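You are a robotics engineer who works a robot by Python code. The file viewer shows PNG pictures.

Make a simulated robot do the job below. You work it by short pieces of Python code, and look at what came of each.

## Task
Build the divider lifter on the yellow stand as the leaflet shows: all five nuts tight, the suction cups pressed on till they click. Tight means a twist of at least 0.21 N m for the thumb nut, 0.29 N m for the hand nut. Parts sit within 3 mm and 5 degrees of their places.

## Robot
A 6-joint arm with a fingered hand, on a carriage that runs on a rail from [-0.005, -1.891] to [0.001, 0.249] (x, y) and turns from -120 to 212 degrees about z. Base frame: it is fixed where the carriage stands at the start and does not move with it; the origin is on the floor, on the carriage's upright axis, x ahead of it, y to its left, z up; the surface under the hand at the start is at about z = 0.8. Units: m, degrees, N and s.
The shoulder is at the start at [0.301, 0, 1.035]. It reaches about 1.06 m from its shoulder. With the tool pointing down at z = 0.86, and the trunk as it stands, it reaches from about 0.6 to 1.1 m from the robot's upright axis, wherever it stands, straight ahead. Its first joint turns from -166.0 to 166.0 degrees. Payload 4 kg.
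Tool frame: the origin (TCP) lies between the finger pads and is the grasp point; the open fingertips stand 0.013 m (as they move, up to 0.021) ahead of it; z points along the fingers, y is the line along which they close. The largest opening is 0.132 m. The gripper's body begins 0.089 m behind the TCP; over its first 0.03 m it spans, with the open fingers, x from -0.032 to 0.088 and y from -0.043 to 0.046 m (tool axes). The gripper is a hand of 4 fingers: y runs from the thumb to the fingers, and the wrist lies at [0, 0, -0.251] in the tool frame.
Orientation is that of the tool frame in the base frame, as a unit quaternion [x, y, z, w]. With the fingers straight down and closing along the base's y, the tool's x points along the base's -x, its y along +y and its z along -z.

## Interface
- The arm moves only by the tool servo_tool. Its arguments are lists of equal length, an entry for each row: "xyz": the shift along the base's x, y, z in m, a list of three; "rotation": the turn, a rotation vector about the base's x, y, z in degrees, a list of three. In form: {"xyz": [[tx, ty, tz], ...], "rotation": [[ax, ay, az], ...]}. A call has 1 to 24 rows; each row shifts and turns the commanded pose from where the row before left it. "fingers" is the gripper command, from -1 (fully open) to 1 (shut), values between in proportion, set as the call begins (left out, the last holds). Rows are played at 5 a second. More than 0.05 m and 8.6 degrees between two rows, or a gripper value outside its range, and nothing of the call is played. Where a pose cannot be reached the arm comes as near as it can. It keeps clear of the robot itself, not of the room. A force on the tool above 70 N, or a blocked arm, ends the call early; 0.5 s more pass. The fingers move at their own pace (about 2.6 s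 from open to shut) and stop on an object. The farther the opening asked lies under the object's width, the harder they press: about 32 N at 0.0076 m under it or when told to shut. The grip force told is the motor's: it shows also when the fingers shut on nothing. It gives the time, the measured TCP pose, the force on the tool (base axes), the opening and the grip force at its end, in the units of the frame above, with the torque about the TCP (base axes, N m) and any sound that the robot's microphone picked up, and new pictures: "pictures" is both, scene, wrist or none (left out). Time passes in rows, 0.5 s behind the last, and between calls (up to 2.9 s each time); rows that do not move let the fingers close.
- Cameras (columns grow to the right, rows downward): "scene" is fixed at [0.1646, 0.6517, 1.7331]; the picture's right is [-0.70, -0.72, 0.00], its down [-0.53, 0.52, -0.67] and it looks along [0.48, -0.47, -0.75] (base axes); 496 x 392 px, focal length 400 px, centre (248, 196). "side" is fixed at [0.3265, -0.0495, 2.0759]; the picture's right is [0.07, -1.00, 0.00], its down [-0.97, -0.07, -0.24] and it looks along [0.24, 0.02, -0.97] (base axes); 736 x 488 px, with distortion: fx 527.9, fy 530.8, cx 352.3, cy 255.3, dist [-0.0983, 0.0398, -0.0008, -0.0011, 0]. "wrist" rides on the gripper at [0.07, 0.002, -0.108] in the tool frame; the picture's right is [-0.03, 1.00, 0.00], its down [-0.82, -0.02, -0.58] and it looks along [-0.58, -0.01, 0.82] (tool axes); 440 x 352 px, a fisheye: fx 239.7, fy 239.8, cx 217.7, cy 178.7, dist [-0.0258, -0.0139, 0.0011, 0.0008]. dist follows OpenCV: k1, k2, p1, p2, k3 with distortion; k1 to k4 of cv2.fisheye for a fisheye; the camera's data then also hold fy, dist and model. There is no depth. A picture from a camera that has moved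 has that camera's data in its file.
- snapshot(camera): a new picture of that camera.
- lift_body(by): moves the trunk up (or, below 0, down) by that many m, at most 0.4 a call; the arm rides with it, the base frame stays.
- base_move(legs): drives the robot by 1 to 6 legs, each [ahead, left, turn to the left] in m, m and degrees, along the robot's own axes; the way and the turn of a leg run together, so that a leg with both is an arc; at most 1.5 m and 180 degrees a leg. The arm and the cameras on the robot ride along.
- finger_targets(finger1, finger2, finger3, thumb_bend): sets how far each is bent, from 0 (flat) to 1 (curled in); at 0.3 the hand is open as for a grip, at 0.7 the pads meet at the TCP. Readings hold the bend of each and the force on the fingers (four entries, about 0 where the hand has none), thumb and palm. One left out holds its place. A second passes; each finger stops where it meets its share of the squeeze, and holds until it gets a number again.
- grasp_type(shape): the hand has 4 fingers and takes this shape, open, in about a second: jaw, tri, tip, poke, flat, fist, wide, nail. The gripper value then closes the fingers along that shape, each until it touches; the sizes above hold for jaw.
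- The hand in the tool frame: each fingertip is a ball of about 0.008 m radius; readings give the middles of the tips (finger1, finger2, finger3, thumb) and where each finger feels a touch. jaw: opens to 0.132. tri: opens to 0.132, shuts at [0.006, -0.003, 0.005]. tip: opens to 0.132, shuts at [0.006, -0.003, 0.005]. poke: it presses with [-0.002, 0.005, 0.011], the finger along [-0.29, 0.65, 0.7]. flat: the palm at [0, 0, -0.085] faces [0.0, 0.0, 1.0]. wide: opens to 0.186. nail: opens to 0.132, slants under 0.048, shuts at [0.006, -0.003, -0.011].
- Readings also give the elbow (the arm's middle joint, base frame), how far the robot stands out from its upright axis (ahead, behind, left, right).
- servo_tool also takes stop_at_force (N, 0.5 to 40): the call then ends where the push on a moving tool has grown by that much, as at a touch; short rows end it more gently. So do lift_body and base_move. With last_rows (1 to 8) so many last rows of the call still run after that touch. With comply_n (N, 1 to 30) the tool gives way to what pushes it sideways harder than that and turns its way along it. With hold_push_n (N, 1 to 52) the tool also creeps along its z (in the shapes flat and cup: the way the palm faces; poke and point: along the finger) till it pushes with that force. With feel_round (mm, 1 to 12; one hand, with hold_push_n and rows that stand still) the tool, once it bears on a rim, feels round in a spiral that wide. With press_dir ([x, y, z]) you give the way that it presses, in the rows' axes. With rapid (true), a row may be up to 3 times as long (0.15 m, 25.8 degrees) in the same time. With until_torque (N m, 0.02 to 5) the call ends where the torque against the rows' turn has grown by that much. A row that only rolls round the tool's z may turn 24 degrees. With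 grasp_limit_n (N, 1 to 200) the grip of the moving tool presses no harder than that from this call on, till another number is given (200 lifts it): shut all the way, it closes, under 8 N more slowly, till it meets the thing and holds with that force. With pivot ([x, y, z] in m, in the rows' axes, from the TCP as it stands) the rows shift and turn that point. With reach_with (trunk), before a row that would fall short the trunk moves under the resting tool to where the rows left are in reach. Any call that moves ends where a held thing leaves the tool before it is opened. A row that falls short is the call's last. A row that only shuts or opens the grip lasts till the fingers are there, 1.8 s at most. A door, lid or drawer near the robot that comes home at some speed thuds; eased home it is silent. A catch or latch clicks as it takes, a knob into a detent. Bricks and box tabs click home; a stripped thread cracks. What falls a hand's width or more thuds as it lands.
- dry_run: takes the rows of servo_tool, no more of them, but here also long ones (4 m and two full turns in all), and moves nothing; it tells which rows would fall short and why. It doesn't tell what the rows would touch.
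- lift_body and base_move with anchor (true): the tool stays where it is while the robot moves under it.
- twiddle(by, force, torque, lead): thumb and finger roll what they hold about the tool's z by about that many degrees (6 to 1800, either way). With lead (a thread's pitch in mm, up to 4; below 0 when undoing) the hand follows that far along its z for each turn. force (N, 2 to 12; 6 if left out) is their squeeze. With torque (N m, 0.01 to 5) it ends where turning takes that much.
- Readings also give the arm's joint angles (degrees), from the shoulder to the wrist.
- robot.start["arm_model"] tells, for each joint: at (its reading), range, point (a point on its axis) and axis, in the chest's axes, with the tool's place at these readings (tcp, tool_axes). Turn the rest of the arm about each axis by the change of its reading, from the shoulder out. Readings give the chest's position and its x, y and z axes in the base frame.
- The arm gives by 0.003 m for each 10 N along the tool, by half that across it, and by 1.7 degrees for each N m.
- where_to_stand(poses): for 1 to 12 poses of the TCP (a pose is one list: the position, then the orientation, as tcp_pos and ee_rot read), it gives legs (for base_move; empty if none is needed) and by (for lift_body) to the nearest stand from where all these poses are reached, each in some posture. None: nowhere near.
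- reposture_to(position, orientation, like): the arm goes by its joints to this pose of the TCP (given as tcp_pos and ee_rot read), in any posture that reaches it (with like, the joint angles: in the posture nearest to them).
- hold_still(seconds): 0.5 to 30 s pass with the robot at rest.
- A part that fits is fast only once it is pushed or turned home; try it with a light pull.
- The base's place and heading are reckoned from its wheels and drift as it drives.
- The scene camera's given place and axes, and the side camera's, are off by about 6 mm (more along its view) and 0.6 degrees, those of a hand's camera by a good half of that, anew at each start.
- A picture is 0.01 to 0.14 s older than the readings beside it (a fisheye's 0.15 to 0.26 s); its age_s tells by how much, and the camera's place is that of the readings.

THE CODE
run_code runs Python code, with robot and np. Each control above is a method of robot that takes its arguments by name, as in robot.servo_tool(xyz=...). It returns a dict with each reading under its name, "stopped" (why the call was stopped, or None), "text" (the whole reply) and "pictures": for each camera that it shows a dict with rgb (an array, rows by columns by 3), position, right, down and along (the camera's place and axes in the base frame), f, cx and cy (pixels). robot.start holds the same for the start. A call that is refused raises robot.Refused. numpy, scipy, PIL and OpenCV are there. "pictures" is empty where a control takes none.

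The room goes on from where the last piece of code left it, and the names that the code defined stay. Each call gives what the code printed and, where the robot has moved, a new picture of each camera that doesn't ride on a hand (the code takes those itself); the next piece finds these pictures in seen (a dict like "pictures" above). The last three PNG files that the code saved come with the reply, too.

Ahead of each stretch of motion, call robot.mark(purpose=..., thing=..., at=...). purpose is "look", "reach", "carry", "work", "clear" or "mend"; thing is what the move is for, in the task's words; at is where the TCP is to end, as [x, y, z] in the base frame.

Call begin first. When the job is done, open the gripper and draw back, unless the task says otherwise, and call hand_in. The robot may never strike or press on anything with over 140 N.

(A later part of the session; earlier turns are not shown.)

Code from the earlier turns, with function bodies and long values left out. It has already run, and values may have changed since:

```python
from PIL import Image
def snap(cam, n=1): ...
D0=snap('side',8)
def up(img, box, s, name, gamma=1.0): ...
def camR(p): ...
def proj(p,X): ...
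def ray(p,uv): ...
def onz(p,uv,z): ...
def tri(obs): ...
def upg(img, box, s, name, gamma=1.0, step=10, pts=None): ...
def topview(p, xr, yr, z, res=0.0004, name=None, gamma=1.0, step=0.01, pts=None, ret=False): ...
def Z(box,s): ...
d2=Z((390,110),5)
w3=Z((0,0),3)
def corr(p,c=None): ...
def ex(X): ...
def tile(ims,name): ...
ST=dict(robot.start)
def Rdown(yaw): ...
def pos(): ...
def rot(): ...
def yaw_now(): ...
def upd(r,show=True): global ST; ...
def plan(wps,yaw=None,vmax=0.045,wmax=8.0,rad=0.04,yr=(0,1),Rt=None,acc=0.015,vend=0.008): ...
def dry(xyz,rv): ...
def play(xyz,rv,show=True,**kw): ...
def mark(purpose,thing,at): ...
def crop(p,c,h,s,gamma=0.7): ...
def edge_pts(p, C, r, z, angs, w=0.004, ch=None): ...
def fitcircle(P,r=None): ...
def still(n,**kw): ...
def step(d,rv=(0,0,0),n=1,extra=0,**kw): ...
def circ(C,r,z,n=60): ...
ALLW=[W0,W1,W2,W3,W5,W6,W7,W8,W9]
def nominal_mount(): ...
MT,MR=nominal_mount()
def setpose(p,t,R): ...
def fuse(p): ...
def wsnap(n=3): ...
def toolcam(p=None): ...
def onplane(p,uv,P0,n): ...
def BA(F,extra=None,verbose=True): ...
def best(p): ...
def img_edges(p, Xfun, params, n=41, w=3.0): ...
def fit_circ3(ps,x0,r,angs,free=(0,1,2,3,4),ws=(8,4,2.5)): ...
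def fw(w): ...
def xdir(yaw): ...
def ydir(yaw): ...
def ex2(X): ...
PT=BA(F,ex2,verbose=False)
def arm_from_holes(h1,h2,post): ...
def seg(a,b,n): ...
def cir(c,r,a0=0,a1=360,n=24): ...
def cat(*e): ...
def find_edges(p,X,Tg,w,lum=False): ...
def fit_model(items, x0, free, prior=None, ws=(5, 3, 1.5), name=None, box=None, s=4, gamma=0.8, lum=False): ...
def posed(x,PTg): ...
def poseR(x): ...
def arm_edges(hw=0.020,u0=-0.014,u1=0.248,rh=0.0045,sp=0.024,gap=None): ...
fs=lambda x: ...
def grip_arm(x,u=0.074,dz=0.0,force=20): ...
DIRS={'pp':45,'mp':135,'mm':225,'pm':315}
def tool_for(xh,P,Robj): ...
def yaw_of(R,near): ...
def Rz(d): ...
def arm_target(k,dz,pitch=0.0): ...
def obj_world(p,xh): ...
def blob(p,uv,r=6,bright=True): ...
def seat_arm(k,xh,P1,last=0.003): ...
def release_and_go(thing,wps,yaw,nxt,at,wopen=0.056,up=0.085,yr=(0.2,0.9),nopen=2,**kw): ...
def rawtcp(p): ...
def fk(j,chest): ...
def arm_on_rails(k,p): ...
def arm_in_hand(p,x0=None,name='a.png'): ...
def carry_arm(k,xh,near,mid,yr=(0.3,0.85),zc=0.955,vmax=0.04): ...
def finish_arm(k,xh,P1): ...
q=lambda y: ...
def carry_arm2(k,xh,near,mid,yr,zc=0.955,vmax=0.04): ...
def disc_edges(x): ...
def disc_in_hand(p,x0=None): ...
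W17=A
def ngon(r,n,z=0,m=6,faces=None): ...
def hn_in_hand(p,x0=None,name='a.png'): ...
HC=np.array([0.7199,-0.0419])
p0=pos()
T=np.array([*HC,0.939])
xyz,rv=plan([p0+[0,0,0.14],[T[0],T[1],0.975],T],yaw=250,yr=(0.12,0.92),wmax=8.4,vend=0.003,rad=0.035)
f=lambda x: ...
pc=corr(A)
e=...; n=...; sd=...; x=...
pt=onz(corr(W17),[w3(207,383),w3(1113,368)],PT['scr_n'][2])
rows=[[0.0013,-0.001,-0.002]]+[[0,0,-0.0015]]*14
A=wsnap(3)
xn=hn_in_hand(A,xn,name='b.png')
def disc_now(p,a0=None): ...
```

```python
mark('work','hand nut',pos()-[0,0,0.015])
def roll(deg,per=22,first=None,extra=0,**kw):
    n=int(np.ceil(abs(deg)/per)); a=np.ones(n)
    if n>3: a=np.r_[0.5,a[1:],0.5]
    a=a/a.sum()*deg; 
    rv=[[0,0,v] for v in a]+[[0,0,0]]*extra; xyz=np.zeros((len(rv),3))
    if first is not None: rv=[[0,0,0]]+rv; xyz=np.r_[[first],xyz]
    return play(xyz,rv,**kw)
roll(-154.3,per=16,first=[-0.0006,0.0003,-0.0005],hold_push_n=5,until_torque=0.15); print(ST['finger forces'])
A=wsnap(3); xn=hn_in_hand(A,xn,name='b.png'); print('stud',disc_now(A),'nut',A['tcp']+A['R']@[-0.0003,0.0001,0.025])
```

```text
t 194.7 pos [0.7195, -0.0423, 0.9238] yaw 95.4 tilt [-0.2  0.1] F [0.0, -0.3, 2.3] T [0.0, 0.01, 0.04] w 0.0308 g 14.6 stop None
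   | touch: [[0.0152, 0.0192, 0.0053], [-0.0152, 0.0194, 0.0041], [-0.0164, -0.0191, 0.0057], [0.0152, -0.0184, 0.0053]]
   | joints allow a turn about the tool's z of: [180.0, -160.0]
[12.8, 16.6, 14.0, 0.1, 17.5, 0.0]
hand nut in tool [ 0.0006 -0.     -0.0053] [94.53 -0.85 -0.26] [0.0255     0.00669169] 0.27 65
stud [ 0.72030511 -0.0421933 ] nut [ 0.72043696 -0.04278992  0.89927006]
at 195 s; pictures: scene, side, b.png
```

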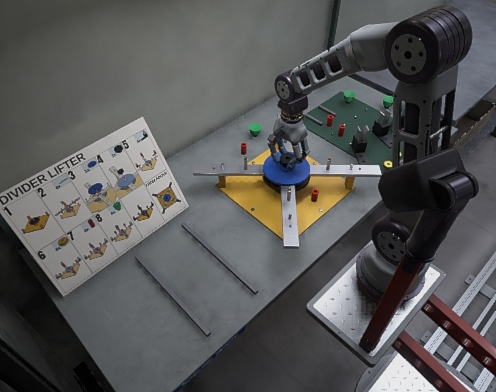

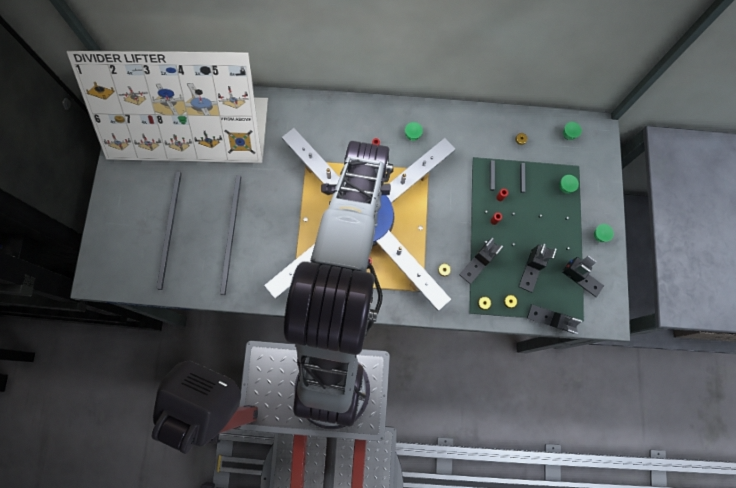

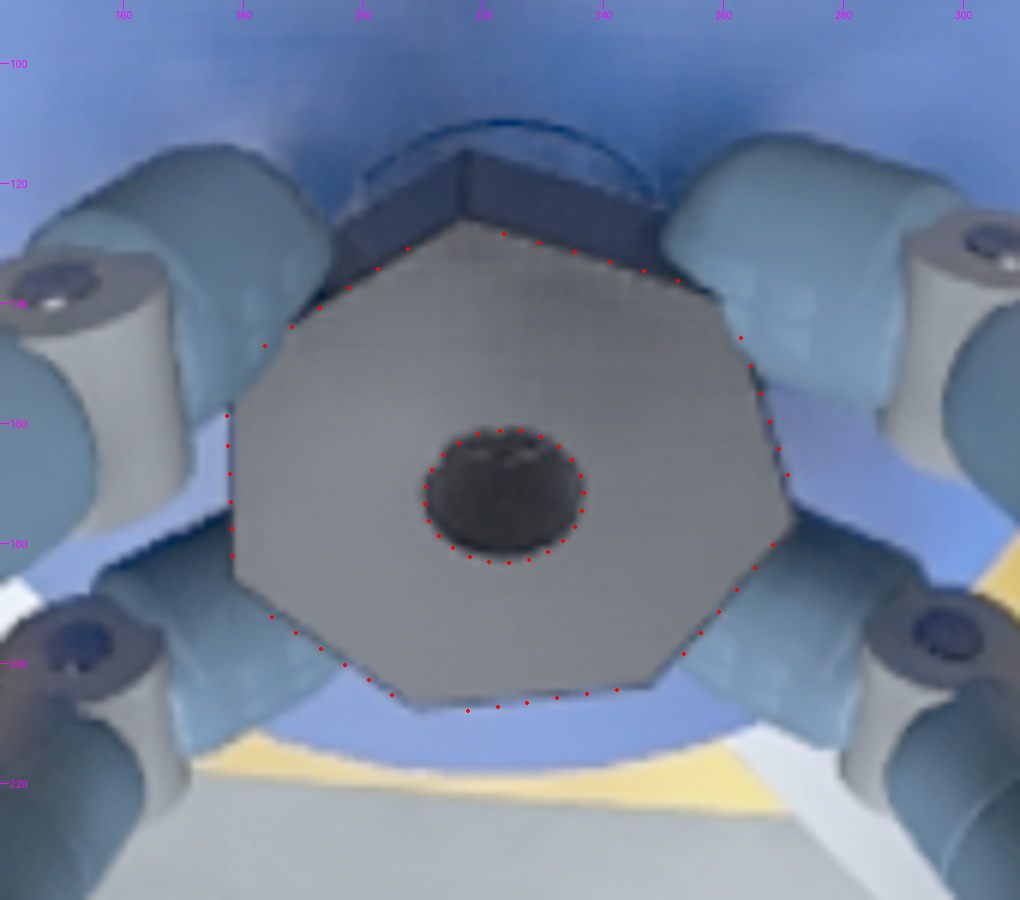

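```python
roll(-154.3,per=22,hold_push_n=2,until_torque=0.2); print(ST['finger forces'])
A=wsnap(3); xn=hn_in_hand(A,xn,name='b.png'); print('stud',disc_now(A),'nut',A['tcp']+A['R']@[-0.0003,0.0001,0.025])
```

```text
t 197.2 pos [0.7211, -0.0418, 0.9238] yaw -58.8 tilt [0.2 0. ] F [-0.3, 0.2, -0.2] T [-0.05, -0.01, 0.01] w 0.0308 g 10.1 stop None
   | touch: [[0.0149, 0.0183, 0.006], [-0.0155, 0.019, 0.0042], [-0.0149, -0.0191, 0.0043], [0.0152, -0.018, 0.0042]]
   | joints allow a turn about the tool's z of: [30.0, -310.0]
[10.4, 13.7, 10.6, 0.1, 15.2, 0.0]
hand nut in tool [ 0.0011  0.0002 -0.0055] [97.19 -0.72  0.47] [0.0255     0.00656056] 0.26 65
stud [ 0.72036555 -0.04148743] nut [ 0.72047621 -0.04170965  0.89895689]
at 197 s; pictures: scene, side, b.png
```

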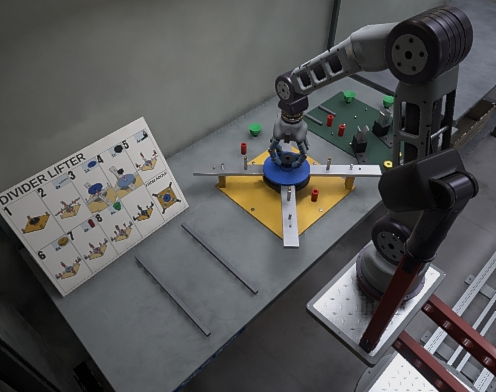

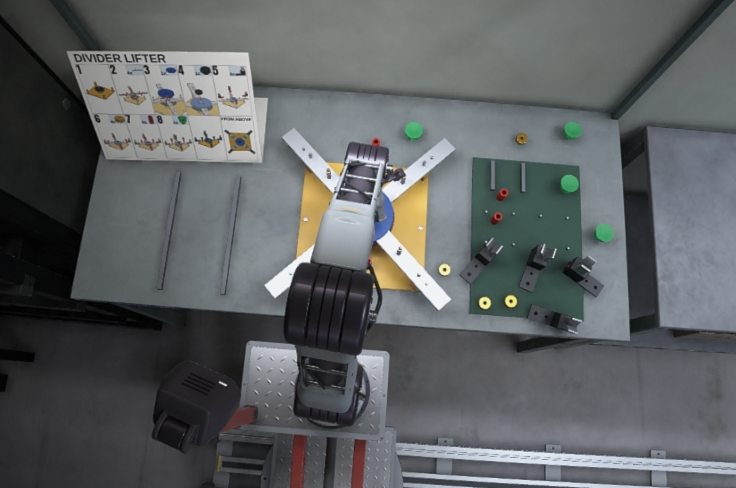

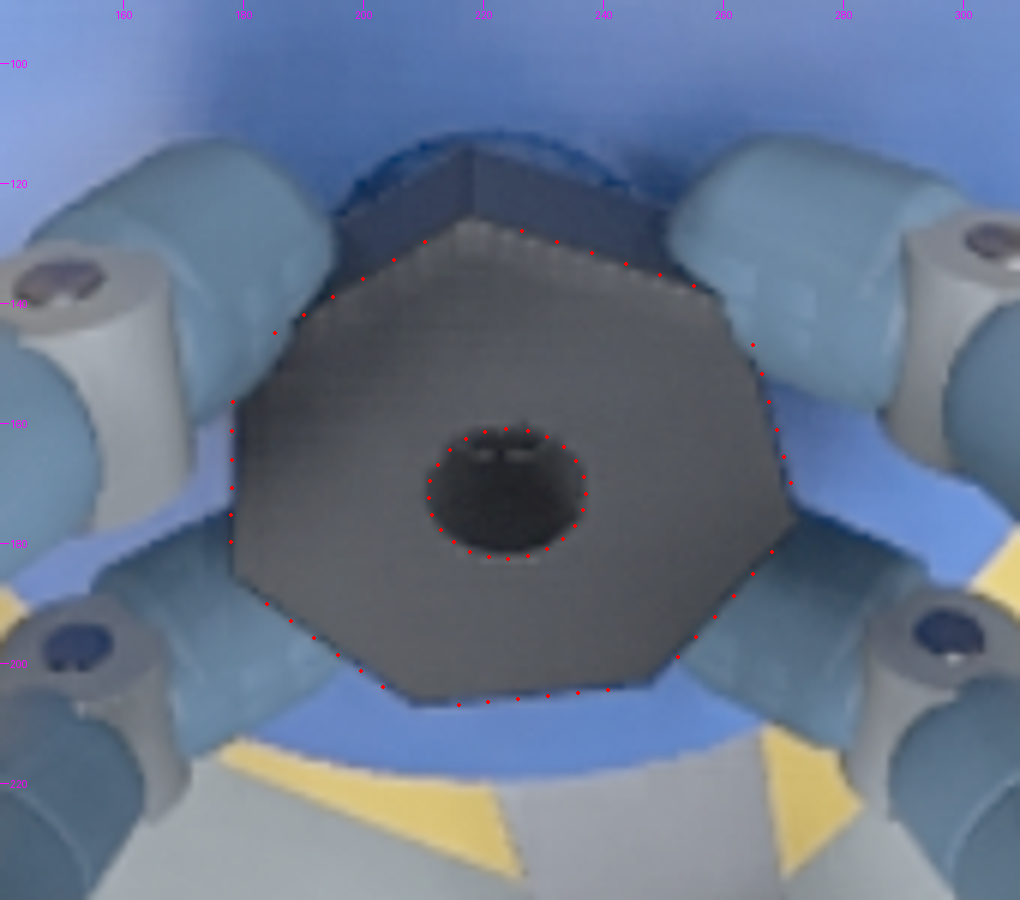

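```python
def zest(p):
    t,R=fk(p['joints'],np.array(p['chest'])); return (2*p['tcp'][2]+t[2]-0.0006)/3
def hn_height(p):
    # height of the nut's top over the disc's top, from the hole and the disc's rim in one picture
    tc=toolcam(p)
    x,sd,e,n=fit_model([(tc,lambda x: posed(x,cat(cir((0,0,0),x[6],-85,85,90),cir((0,0,0),x[6],158,202,30))))],[0,0,p['tcp'][2]-0.8905,0,0,0,0.0716],[0,1,2],ws=(5,2,1.5))
    y,sd,e,n=fit_model([(tc,lambda x: posed(x,cir((0,0,0),x[6],0,360,30)))],[x[0],x[1],-0.004,0,0,0,0.0066],[1,2],ws=(4,2,1.5))
    return x[:3],y[:3],x[2]-y[2]
print(hn_height(A),zest(A))
def back(deg,wopen): return roll(deg,per=23.5,first=[0,0,0],fingers=fw(wopen))
back(308.6,0.052); print(ST['finger forces'])
roll(-308.6,per=23,first=[0,0,0],fingers=1,grasp_limit_n=9,hold_push_n=3,until_torque=0.15); print(ST['finger forces'])
A=wsnap(3); upg(A['rgb'],(100,10,340,240),4,'b.png',0.6); print(hn_height(A),zest(A))
```

```text
(array([-0.00027956, -0.00059636,  0.03293415]), array([-0.00027956,  0.00018803, -0.00309539]), 0.036029538018337616) 0.9237772916200794
t 201.8 pos [0.7205, -0.0425, 0.9223] yaw 250.2 tilt [0.2 0.1] F [-0.6, 0.2, 0.0] T [-0.01, 0.0, 0.03] w 0.0533 g 0.0 stop None
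   | joints allow a turn about the tool's z of: [330.0, 0.0]
[0.0, 0.1, 0.0, 0.0, 0.0, 0.0]
t 207.6 pos [0.7188, -0.042, 0.9199] yaw -58.7 tilt [0.1 0.2] F [-1.3, 3.1, 1.8] T [0.05, 0.01, 0.04] w 0.0332 g 8.8 stop None
   | touch: [[0.0138, 0.0219, 0.0045], [-0.0154, 0.0184, 0.0043], [-0.0145, -0.02, 0.0049], [0.0151, -0.0196, 0.0052]]
   | joints allow a turn about the tool's z of: [30.0, -310.0]
[7.8, 9.6, 9.6, 0.1, 8.8, 0.0]
(array([ 0.00055829, -0.0008588 ,  0.02933237]), array([ 0.00055829, -0.00002434, -0.00547034]), 0.03480271102558409) 0.9197893089402015
at 208 s; pictures: scene, side, b.png
```

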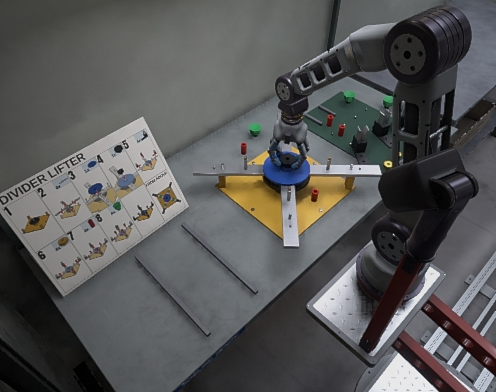

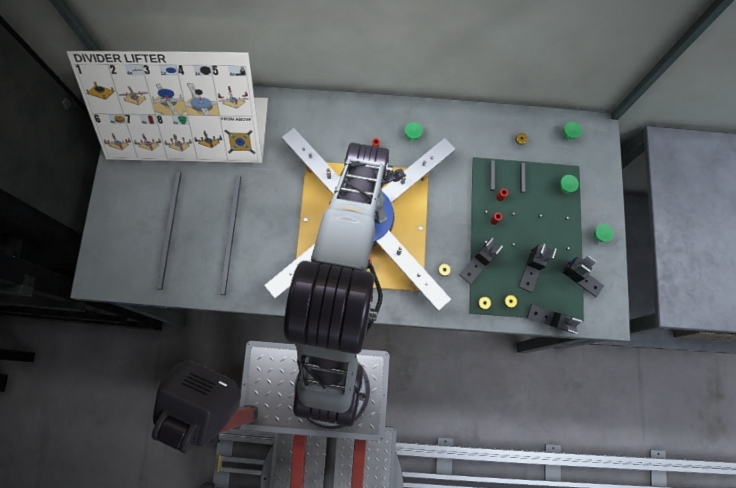

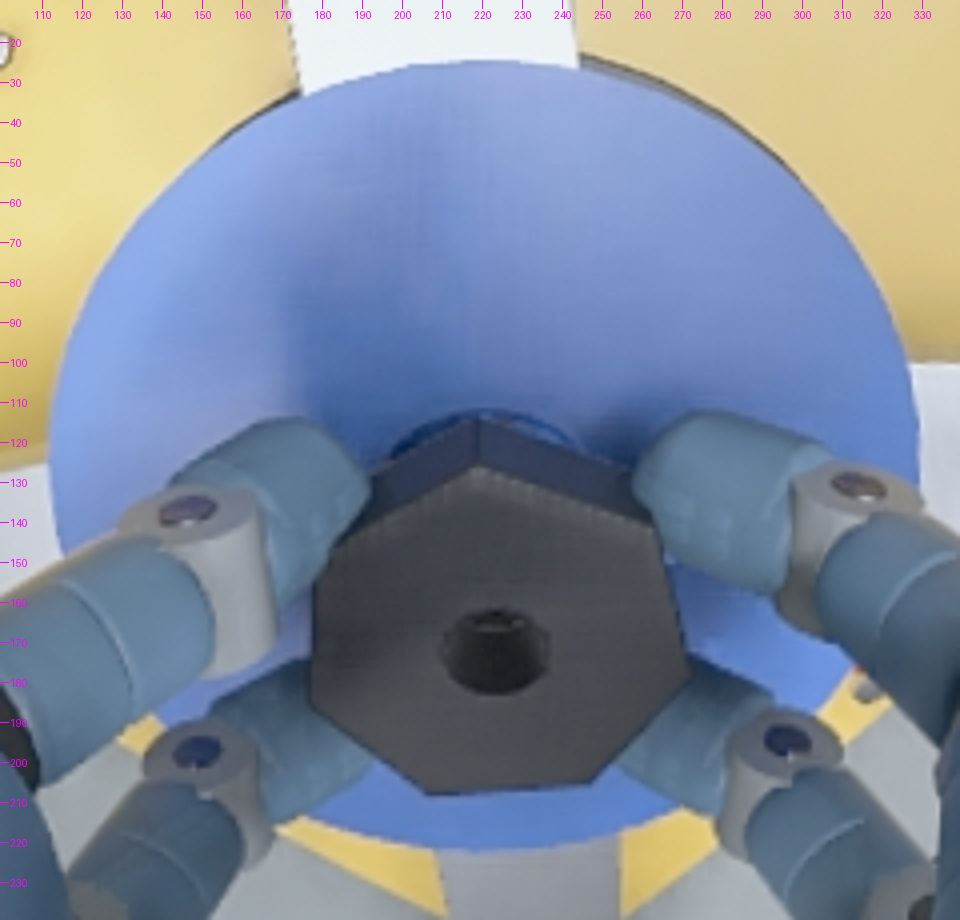

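```python
def stroke(deg,wopen,shift,per=23,tq=0.12,grip=9):
    roll(deg,per=23.5,first=shift,fingers=fw(wopen))
    r=roll(-deg,per=per,first=[0,0,0],fingers=1,grasp_limit_n=grip,until_torque=tq); print(ST['finger forces'])
    return r
for sh in ([0,0.0004,0.0008],[0,0,-0.0014]):
    r=stroke(308.6,0.052,sh)
    A=wsnap(3); print(hn_height(A),zest(A))
    if r['stopped']: break
upg(A['rgb'],(100,10,340,240),4,'b.png',0.6)
```

```text
t 212.2 pos [0.7212, -0.0424, 0.9204] yaw 250.2 tilt [0. 0.] F [0.1, 1.4, -0.8] T [0.02, -0.03, 0.0] w 0.0528 g 0.1 stop None
   | joints allow a turn about the tool's z of: [330.0, 0.0]
t 217.5 pos [0.719, -0.0423, 0.9196] yaw -58.4 tilt [-0.   0.2] F [0.1, 0.0, -5.9] T [-0.02, 0.0, 0.02] w 0.0341 g 8.6 stop None
   | touch: [[0.0153, 0.0213, 0.0044], [-0.0165, 0.0195, 0.0049], [-0.0152, -0.0214, 0.0048], [0.0157, -0.0193, 0.005]]
   | joints allow a turn about the tool's z of: [30.0, -310.0]
[7.1, 8.0, 8.4, 0.1, 7.5, 0.0]
(array([-0.00015058, -0.00101076,  0.0282723 ]), array([-0.00015058, -0.00021805, -0.00478957]), 0.03306186441512851) 0.9192522861779001
t 221.7 pos [0.7198, -0.0419, 0.919] yaw 249.6 tilt [0. 0.] F [0.8, -0.1, -0.4] T [0.02, 0.01, -0.01] w 0.0532 g 0.0 stop None
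   | joints allow a turn about the tool's z of: [330.0, 0.0]
t 226.4 pos [0.7197, -0.0426, 0.9183] yaw -58.8 tilt [-0.1  0.2] F [-2.0, -2.8, -0.6] T [-0.06, 0.01, 0.07] w 0.0326 g 8.5 stop None
   | touch: [[0.0155, 0.0189, 0.005], [-0.0136, 0.02, 0.0048], [-0.015, -0.0191, 0.0049], [0.0154, -0.0199, 0.0051]]
   | joints allow a turn about the tool's z of: [30.0, -310.0]
[10.6, 7.7, 8.9, 0.1, 6.3, 0.0]
(array([ 0.00033012, -0.00102027,  0.02689684]), array([ 0.00033012, -0.00012493, -0.00509235]), 0.03198918988035551) 0.9178404145880212
at 226 s; pictures: scene, side, b.png
```

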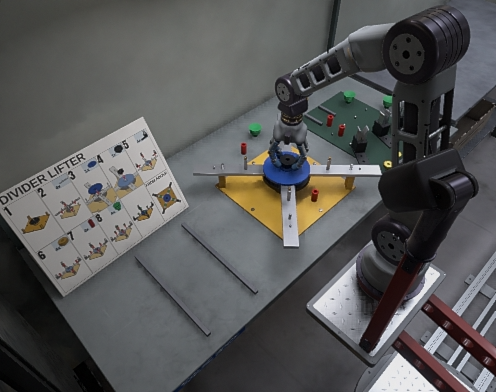

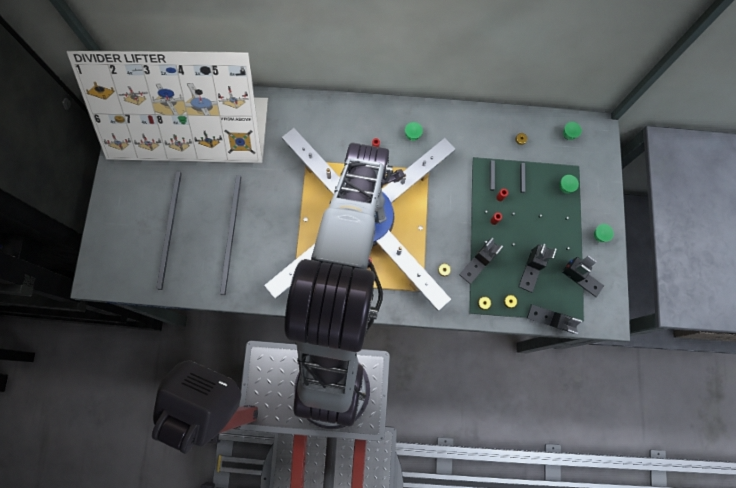

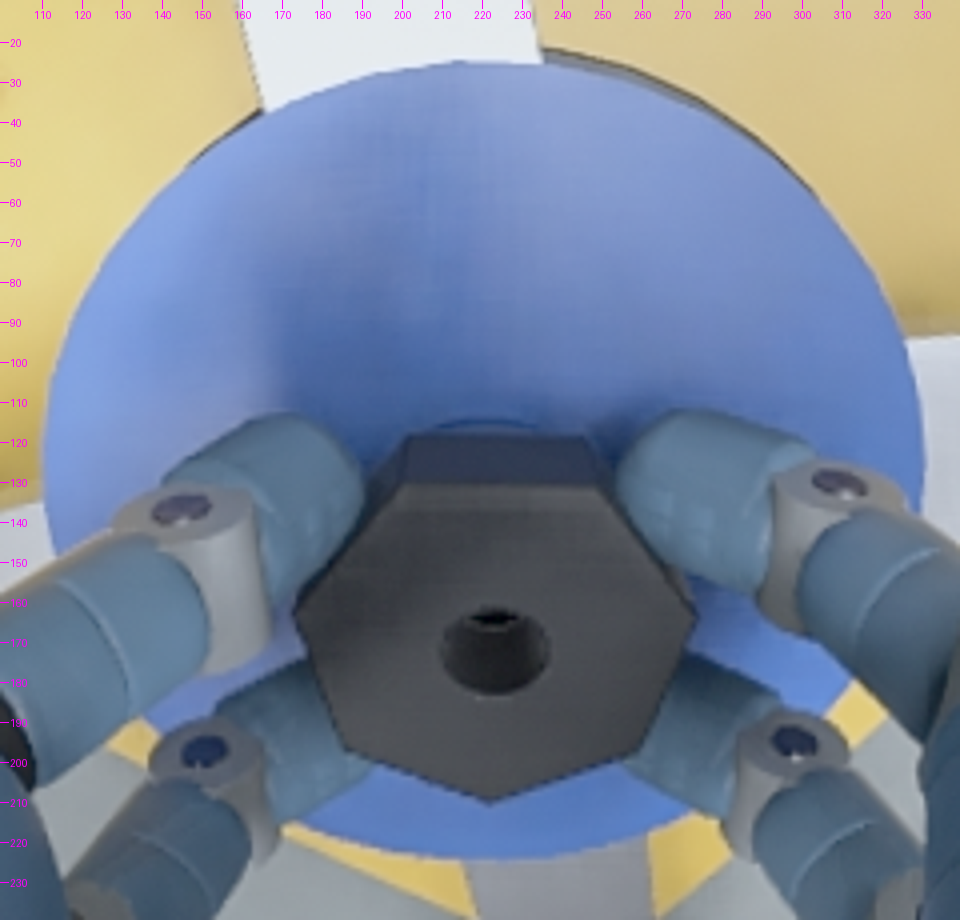

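```python
print([np.round(np.degrees(np.arctan2(*(p['camR0']@MR.T)[1::-1,0])),2) for p in ALLW[-4:]])
def arms_check(ps,name='a.png'):
    out={}
    for k,a in DIRS.items():
        f=lambda x: posed(x,cat(seg((0.05,0.0198,0),(0.24,0.0198,0),40),seg((0.05,-0.0198,0),(0.24,-0.0198,0),40),seg((0.2487,-0.016,0),(0.2487,0.016,0),8)))
        def g(x):
            y=np.array([*(HC+0.036*xdir(np.degrees(x[0]))[:2]),0.882,x[0],0,0]); return f(y)
        x,sd,e,n=fit_model([(p,g) for p in ps],[np.radians(a)],[0],ws=(3,2,1.2),lum=True); out[k]=round(np.degrees(x[0])-a,2)
    return out
S2=snap('scene',6); S2['cam']='scene'; D2=snap('side',6); D2['cam']='side'
print(arms_check([corr(D2)]),arms_check([corr(S2)]))
topview(corr(D2),(0.48,0.96),(-0.28,0.20),0.882,res=0.0005,name='a.png',step=0.02,pts=[(HC[0]+r*np.cos(np.radians(a))+s*0.02*np.sin(np.radians(a)),HC[1]+r*np.sin(np.radians(a))-s*0.02*np.cos(np.radians(a))) for a in DIRS.values() for r in np.arange(0.085,0.29,0.02) for s in (-1,1)])
tile([Image.fromarray(p['rgb']) for p in ALLW[-3:]],'b.png')
```

```text
[-58.72, -58.72, -58.53, -58.8]
{'pp': 0.28, 'mp': -0.05, 'mm': 0.21, 'pm': -0.47} {'pp': 0.63, 'mp': 0.09, 'mm': 0.2, 'pm': -1.37}
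at 226 s; pictures: a.png, b.png
```

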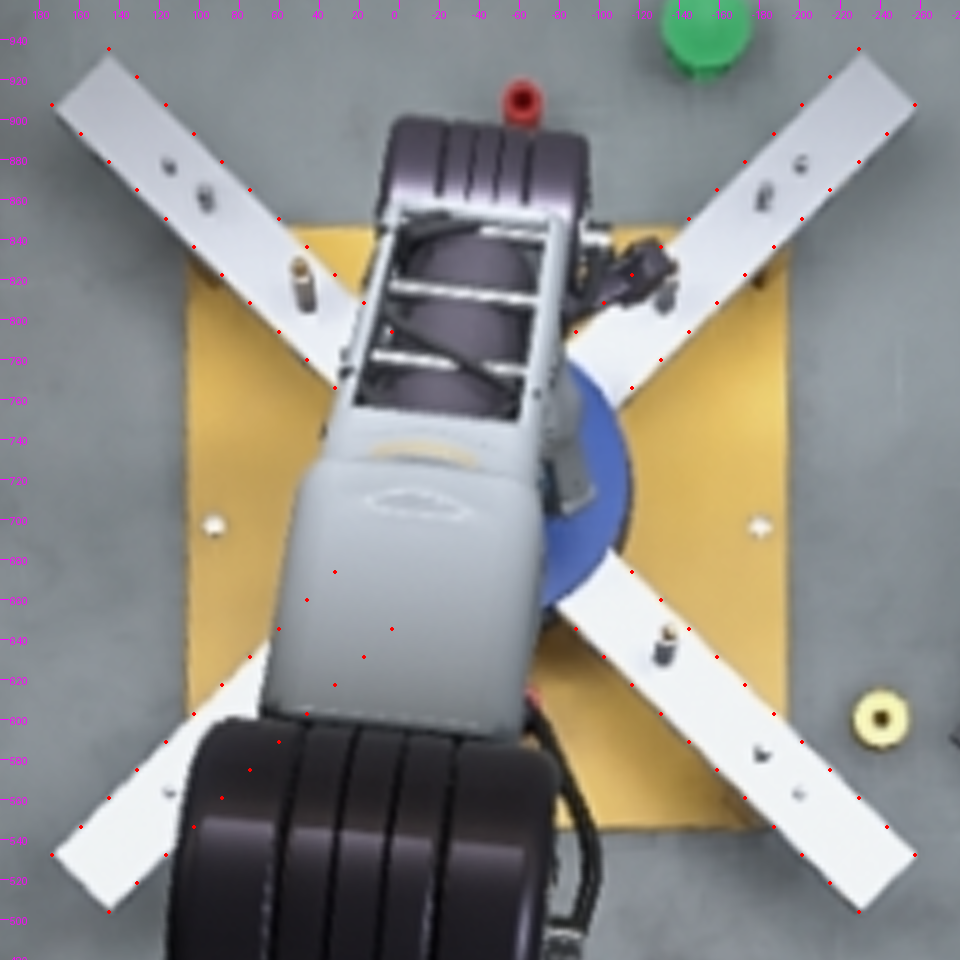

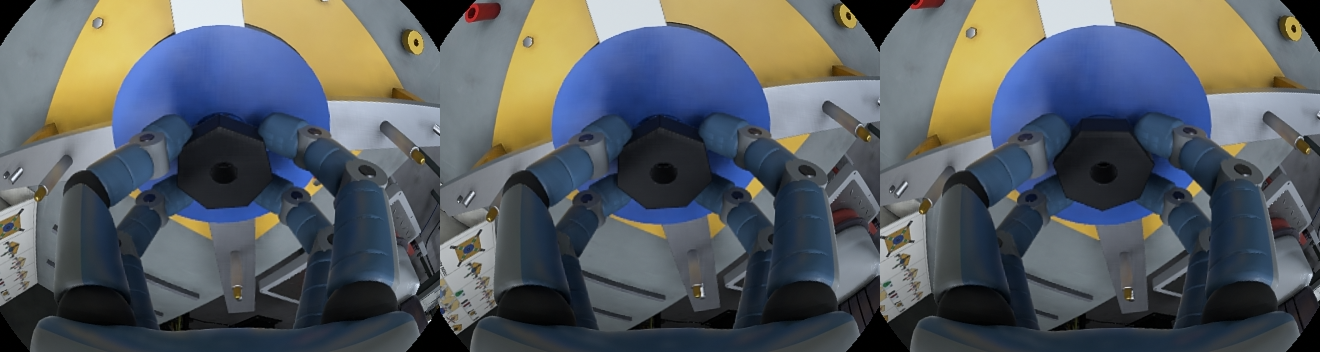

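```python
B=snap('wrist',1); print(B['age_s'],np.degrees(np.arctan2(*(camR(B)@MR.T)[1::-1,0])))
upd(robot.hold_still(seconds=0.5))
C=wsnap(2)
tile([Image.fromarray(p['rgb']) for p in (A,B,C)],'b.png'); print(hn_height(C),zest(C))
```

```text
0.231 -58.79719607187331
t 226.9 pos [0.7197, -0.0426, 0.9183] yaw -58.8 tilt [-0.1  0.2] F [-2.2, -3.2, -0.1] T [-0.05, -0.03, 0.02] w 0.0326 g 9.4 stop None
   | mean force: [-1.73, -2.28, -0.36]
   | touch: [[0.0149, 0.0192, 0.0055], [-0.0138, 0.0198, 0.005], [-0.0148, -0.0189, 0.0048], [0.0153, -0.0191, 0.0048]]
(array([ 0.00025695, -0.00101637,  0.02691263]), array([ 0.00025695, -0.00005323, -0.00495586]), 0.03186849902896584) 0.9178392926601222
at 227 s; pictures: scene, side, b.png
```

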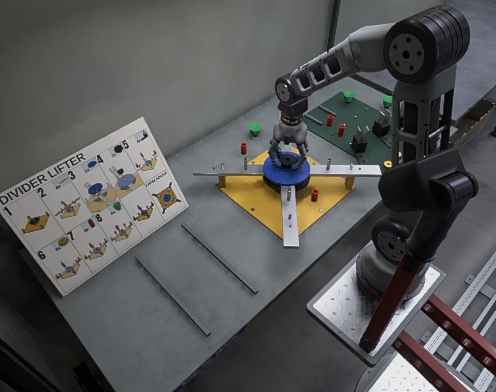

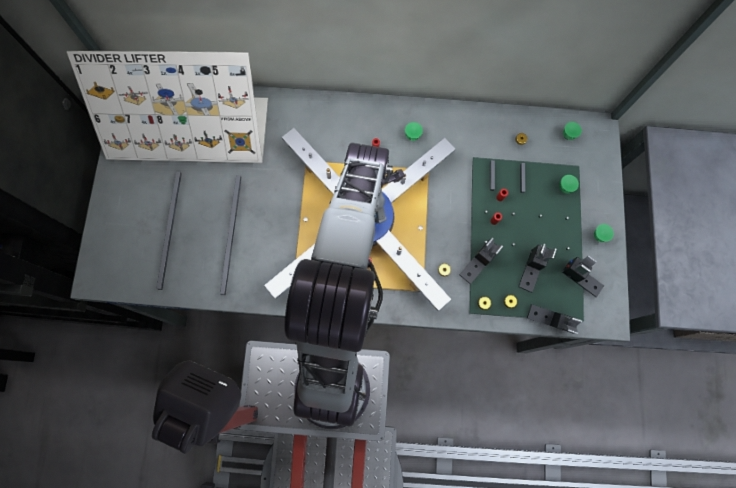

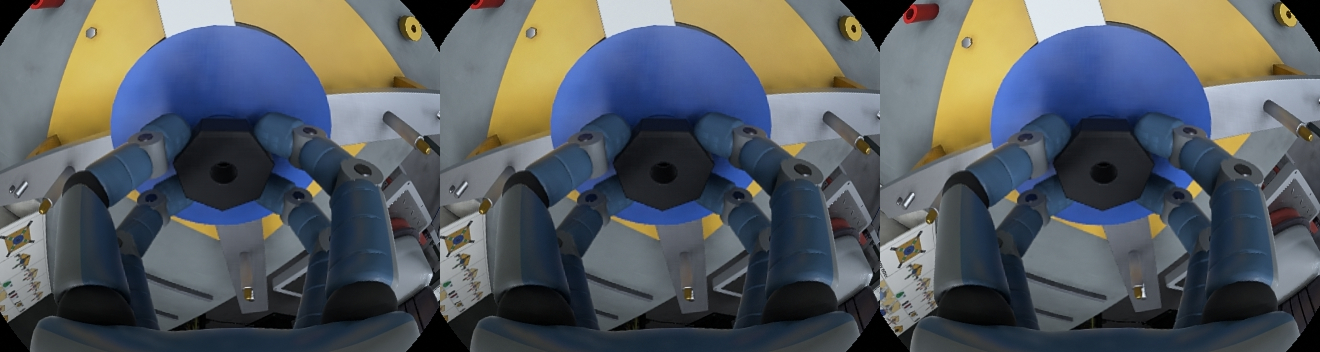

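```python
def stroke(deg,wopen,shift,per=23,tq=0.12,grip=9):
    roll(deg,per=23.5,first=shift,fingers=fw(wopen))
    r=roll(-deg,per=per,first=[0,0,0],extra=1,fingers=1,grasp_limit_n=grip,until_torque=tq); print(ST['finger forces'])
    return r
r=stroke(308.6,0.052,[-0.0001,-0.0002,-0.0003],per=15,grip=10)
A=wsnap(3); print(hn_height(A),zest(A)); upg(A['rgb'],(100,10,340,240),4,'b.png',0.6)
```

```text
t 231.5 pos [0.7187, -0.0421, 0.9183] yaw 250.0 tilt [-0.2  0. ] F [-0.5, 0.9, 0.1] T [-0.03, 0.0, 0.0] w 0.053 g 0.1 stop None
   | joints allow a turn about the tool's z of: [330.0, 0.0]
t 237.5 pos [0.7189, -0.0422, 0.917] yaw -40.1 tilt [0.  0.1] F [-1.5, 1.3, 0.5] T [-0.01, 0.0, -0.31] w 0.0326 g 10.3 stop stopped in row 23: the torque grew by the amount asked; the commanded pose is now the measured one
   | touch: [[0.0146, 0.019, 0.0053], [-0.0149, 0.0192, 0.0044], [-0.0148, -0.019, 0.005], [0.0147, -0.0194, 0.0036]]
   | joints allow a turn about the tool's z of: [50.0, -290.0]
   | stopped in row 23: the torque grew by the amount asked; the commanded pose is now the measured one
[9.9, 13.5, 9.8, 0.1, 11.3, 0.1]
(array([ 0.00049787, -0.00130147,  0.02637172]), array([ 0.00049787, -0.00015154, -0.00439482]), 0.030766540235186636) 0.9171460745386549
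at 238 s; pictures: scene, side, b.png
```

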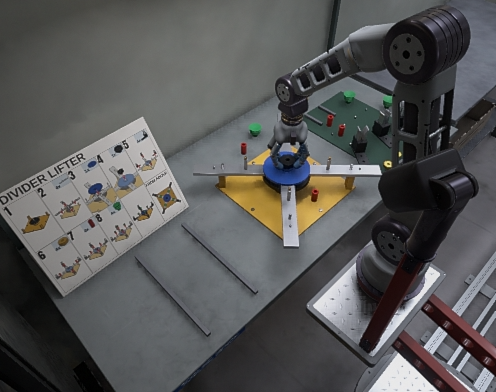

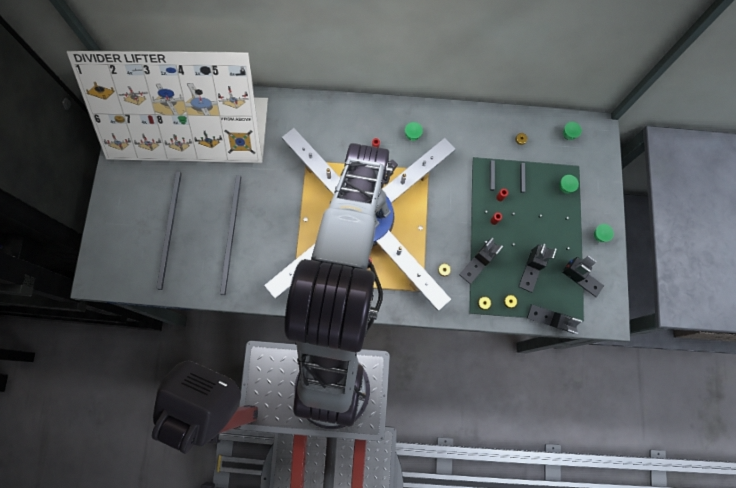

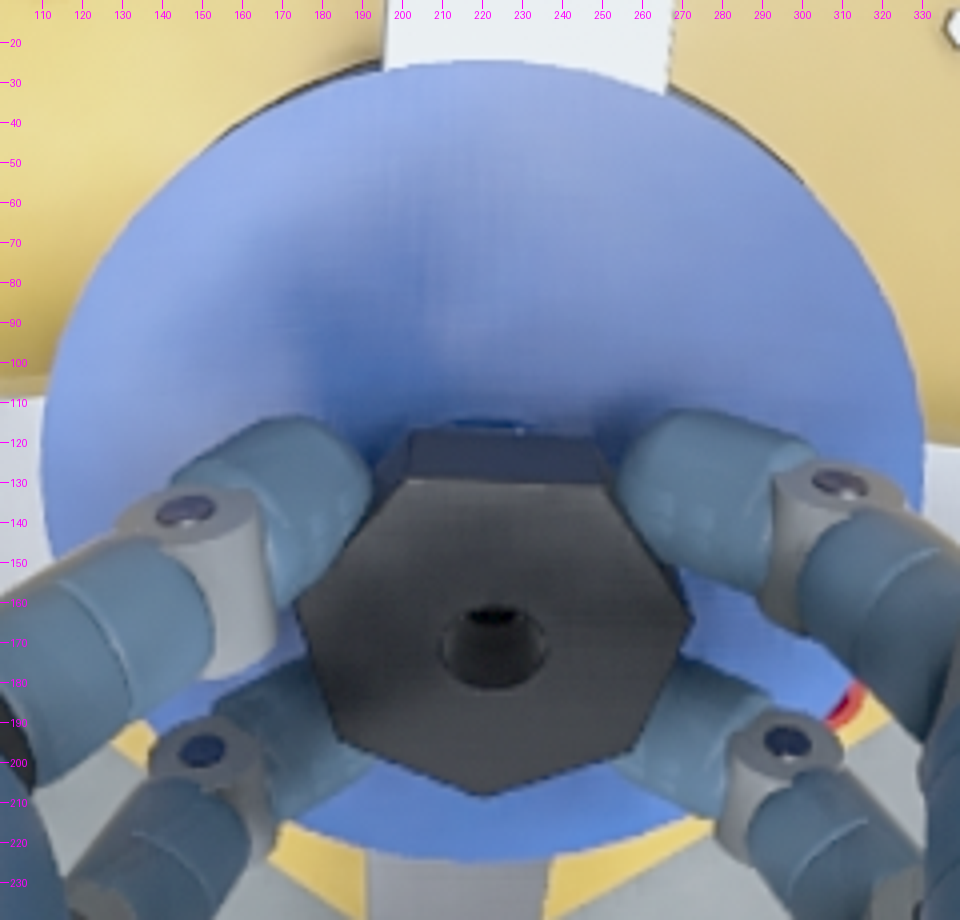

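```python
def torque_mean(n=3):
    return ST['torque'][2]
def tighten(target,stepdeg=2.0,maxn=12,grip=20,pivot=None):
    for i in range(maxn):
        kw={} if pivot is None else dict(pivot=[round(float(v),5) for v in pivot()])
        r=play([[0,0,0]]*3,[[0,0,-stepdeg/2]]*2+[[0,0,0]],show=False,fingers=1,grasp_limit_n=grip,**kw)
        tz=r['torque'][2]
        if pivot is not None: tz-=np.cross(pivot(),r['wrist_force'])[2]
        print(r['clock'],'yaw %.1f'%yaw_now(),'Tz %.2f'%tz,r['wrist_force'],r['finger forces'],[l for l in r['text'].split('\n') if 'sound' in l or 'heard' in l],r['stopped'])
        if tz>=target or r['stopped']: break
tighten(0.42,2.0,6)
A=wsnap(3); print(hn_height(A),zest(A)); upg(A['rgb'],(100,10,340,240),4,'b.png',0.6)
```

```text
238.6 yaw -41.2 Tz 0.08 [-0.7, 0.0, -0.4] [22.8, 19.4, 22.0, 0.1, 18.1, 0.0] [] None
239.7 yaw -42.7 Tz 0.33 [0.2, -0.2, 0.2] [24.7, 18.7, 24.0, 0.0, 17.5, 0.0] [] None
241.6 yaw -44.9 Tz 0.40 [-0.5, 0.0, 0.0] [25.6, 18.6, 25.2, 0.0, 17.4, 0.0] [] None
242.7 yaw -46.7 Tz 0.49 [0.1, -0.3, 0.1] [27.0, 18.0, 26.7, 0.0, 17.1, 0.0] [] None
(array([ 0.00033019, -0.00107348,  0.02605074]), array([ 0.00033019, -0.00006769, -0.00428677]), 0.030337500938887724) 0.9168028588522296
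at 243 s; pictures: scene, side, b.png
```

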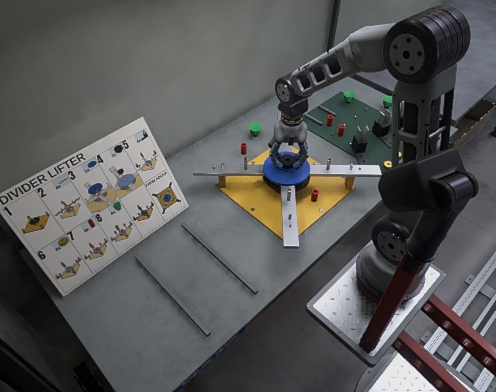

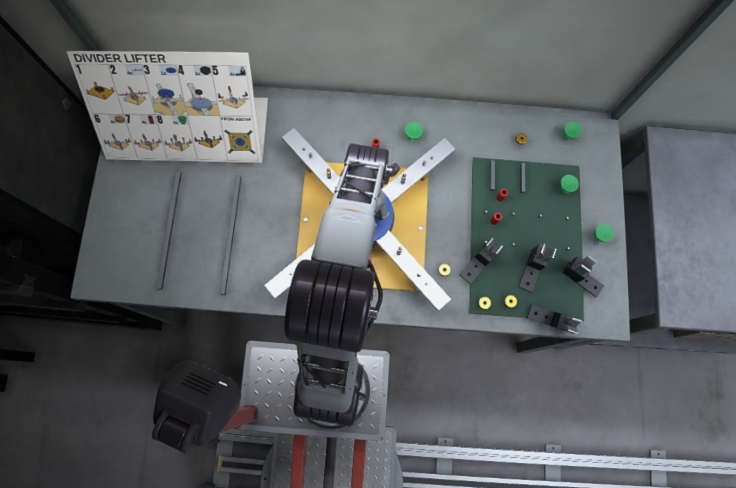

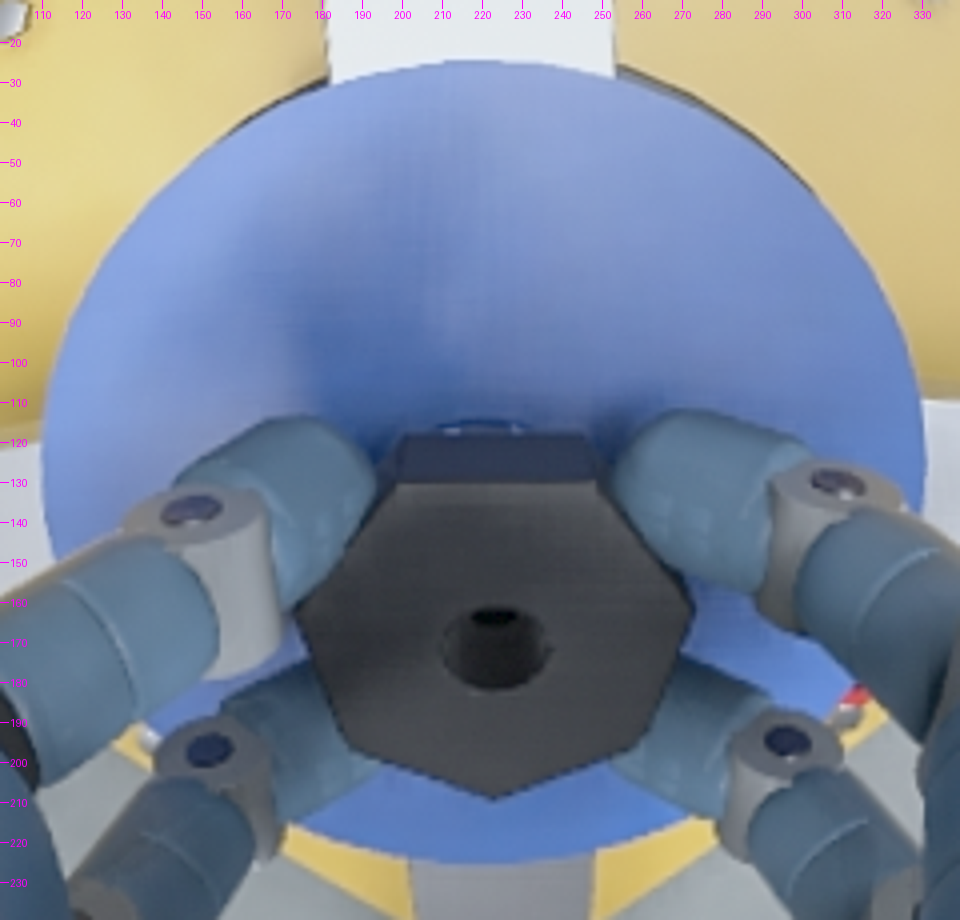

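```python
BR={'b1':(PT['b1_h'],np.degrees(np.arctan2(*(PT['b1_d']-PT['b1_h'])[1::-1])))}
D0c=corr(D0)
for k,h,d in (('b2',d2(689,867),d2(707,817)),('b3',d2(1027,886),d2(982,854)),('b4',d2(728,1016),d2(781,1034))):
    H,Dw=onz(D0c,h,0.812),onz(D0c,d,0.812); BR[k]=(H,np.degrees(np.arctan2(*(Dw-H)[1::-1]))); print(k,H,BR[k][1],np.linalg.norm(Dw-H))
print(BR['b1'])
def release_and_go(thing,wps,yaw,nxt,at,wopen=0.056,up=0.085,yr=(0.2,0.9),nopen=2,**kw):
    mark('clear',thing,pos()+[0,0,up]); still(nopen,fingers=fw(wopen)); print(ST['finger forces'])
    mark('reach',nxt,at); p0=pos()
    xyz,rv=plan([p0+[0,0,up]]+wps,yaw=yaw,yr=yr,rad=kw.pop('rad',0.025),vend=0.004,wmax=8.4)
    t=dry(xyz,rv)['text'].split('\n')[0]; print(t,len(xyz))
    if len(xyz)!=24: xyz=np.r_[xyz,np.zeros((1,3))]; rv=np.r_[rv,np.zeros((1,3))]
    if 'every row' in t: play(xyz,rv,**kw); return True
    return False
H,a=BR['b3']; G=H+0.064*xdir(a); G[2]=0.842
release_and_go('hand nut',[(0.70,-0.30,0.985),(G[0],G[1],0.985),(G[0],G[1],0.935)],a-180,'gripper bracket',G,up=0.065,yr=(0.25,0.9))
A=wsnap(4); upg(A['rgb'],(0,0,440,352),3,'a.png',0.6,step=20); W19=A
```

```text
b2 [ 0.59731597 -0.4589842   0.812     ] -19.534041476841534 0.02732485203256171
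b3 [ 0.59969224 -0.63057256  0.812     ] 57.28351941229675 0.026938922972797524
b4 [ 0.52505109 -0.47836723  0.812     ] -104.95722032153057 0.02727112472976707
(array([ 0.6095143 , -0.31169667,  0.81306568]), -38.63989805776875)
t 244.9 pos [0.7191, -0.042, 0.9167] yaw -47.6 tilt [0.2 0.1] F [0.3, -0.6, -0.3] T [0.01, 0.01, 0.0] w 0.0562 g 0.1 stop None
   | mean force: [-0.27, 0.02, -0.6]
   | joints allow a turn about the tool's z of: [40.0, -300.0]
[0.1, 0.0, 0.1, 0.0, 0.0, 0.0]
every row is in reach 18
t 249.1 pos [0.6363, -0.5774, 0.9354] yaw -122.5 tilt [0. 0.] F [0.4, 0.8, -0.5] T [-0.01, 0.01, 0.0] w 0.0562 g 0.1 stop None
   | joints allow a turn about the tool's z of: [20.0, -320.0]
at 249 s; pictures: scene, side, a.png
```

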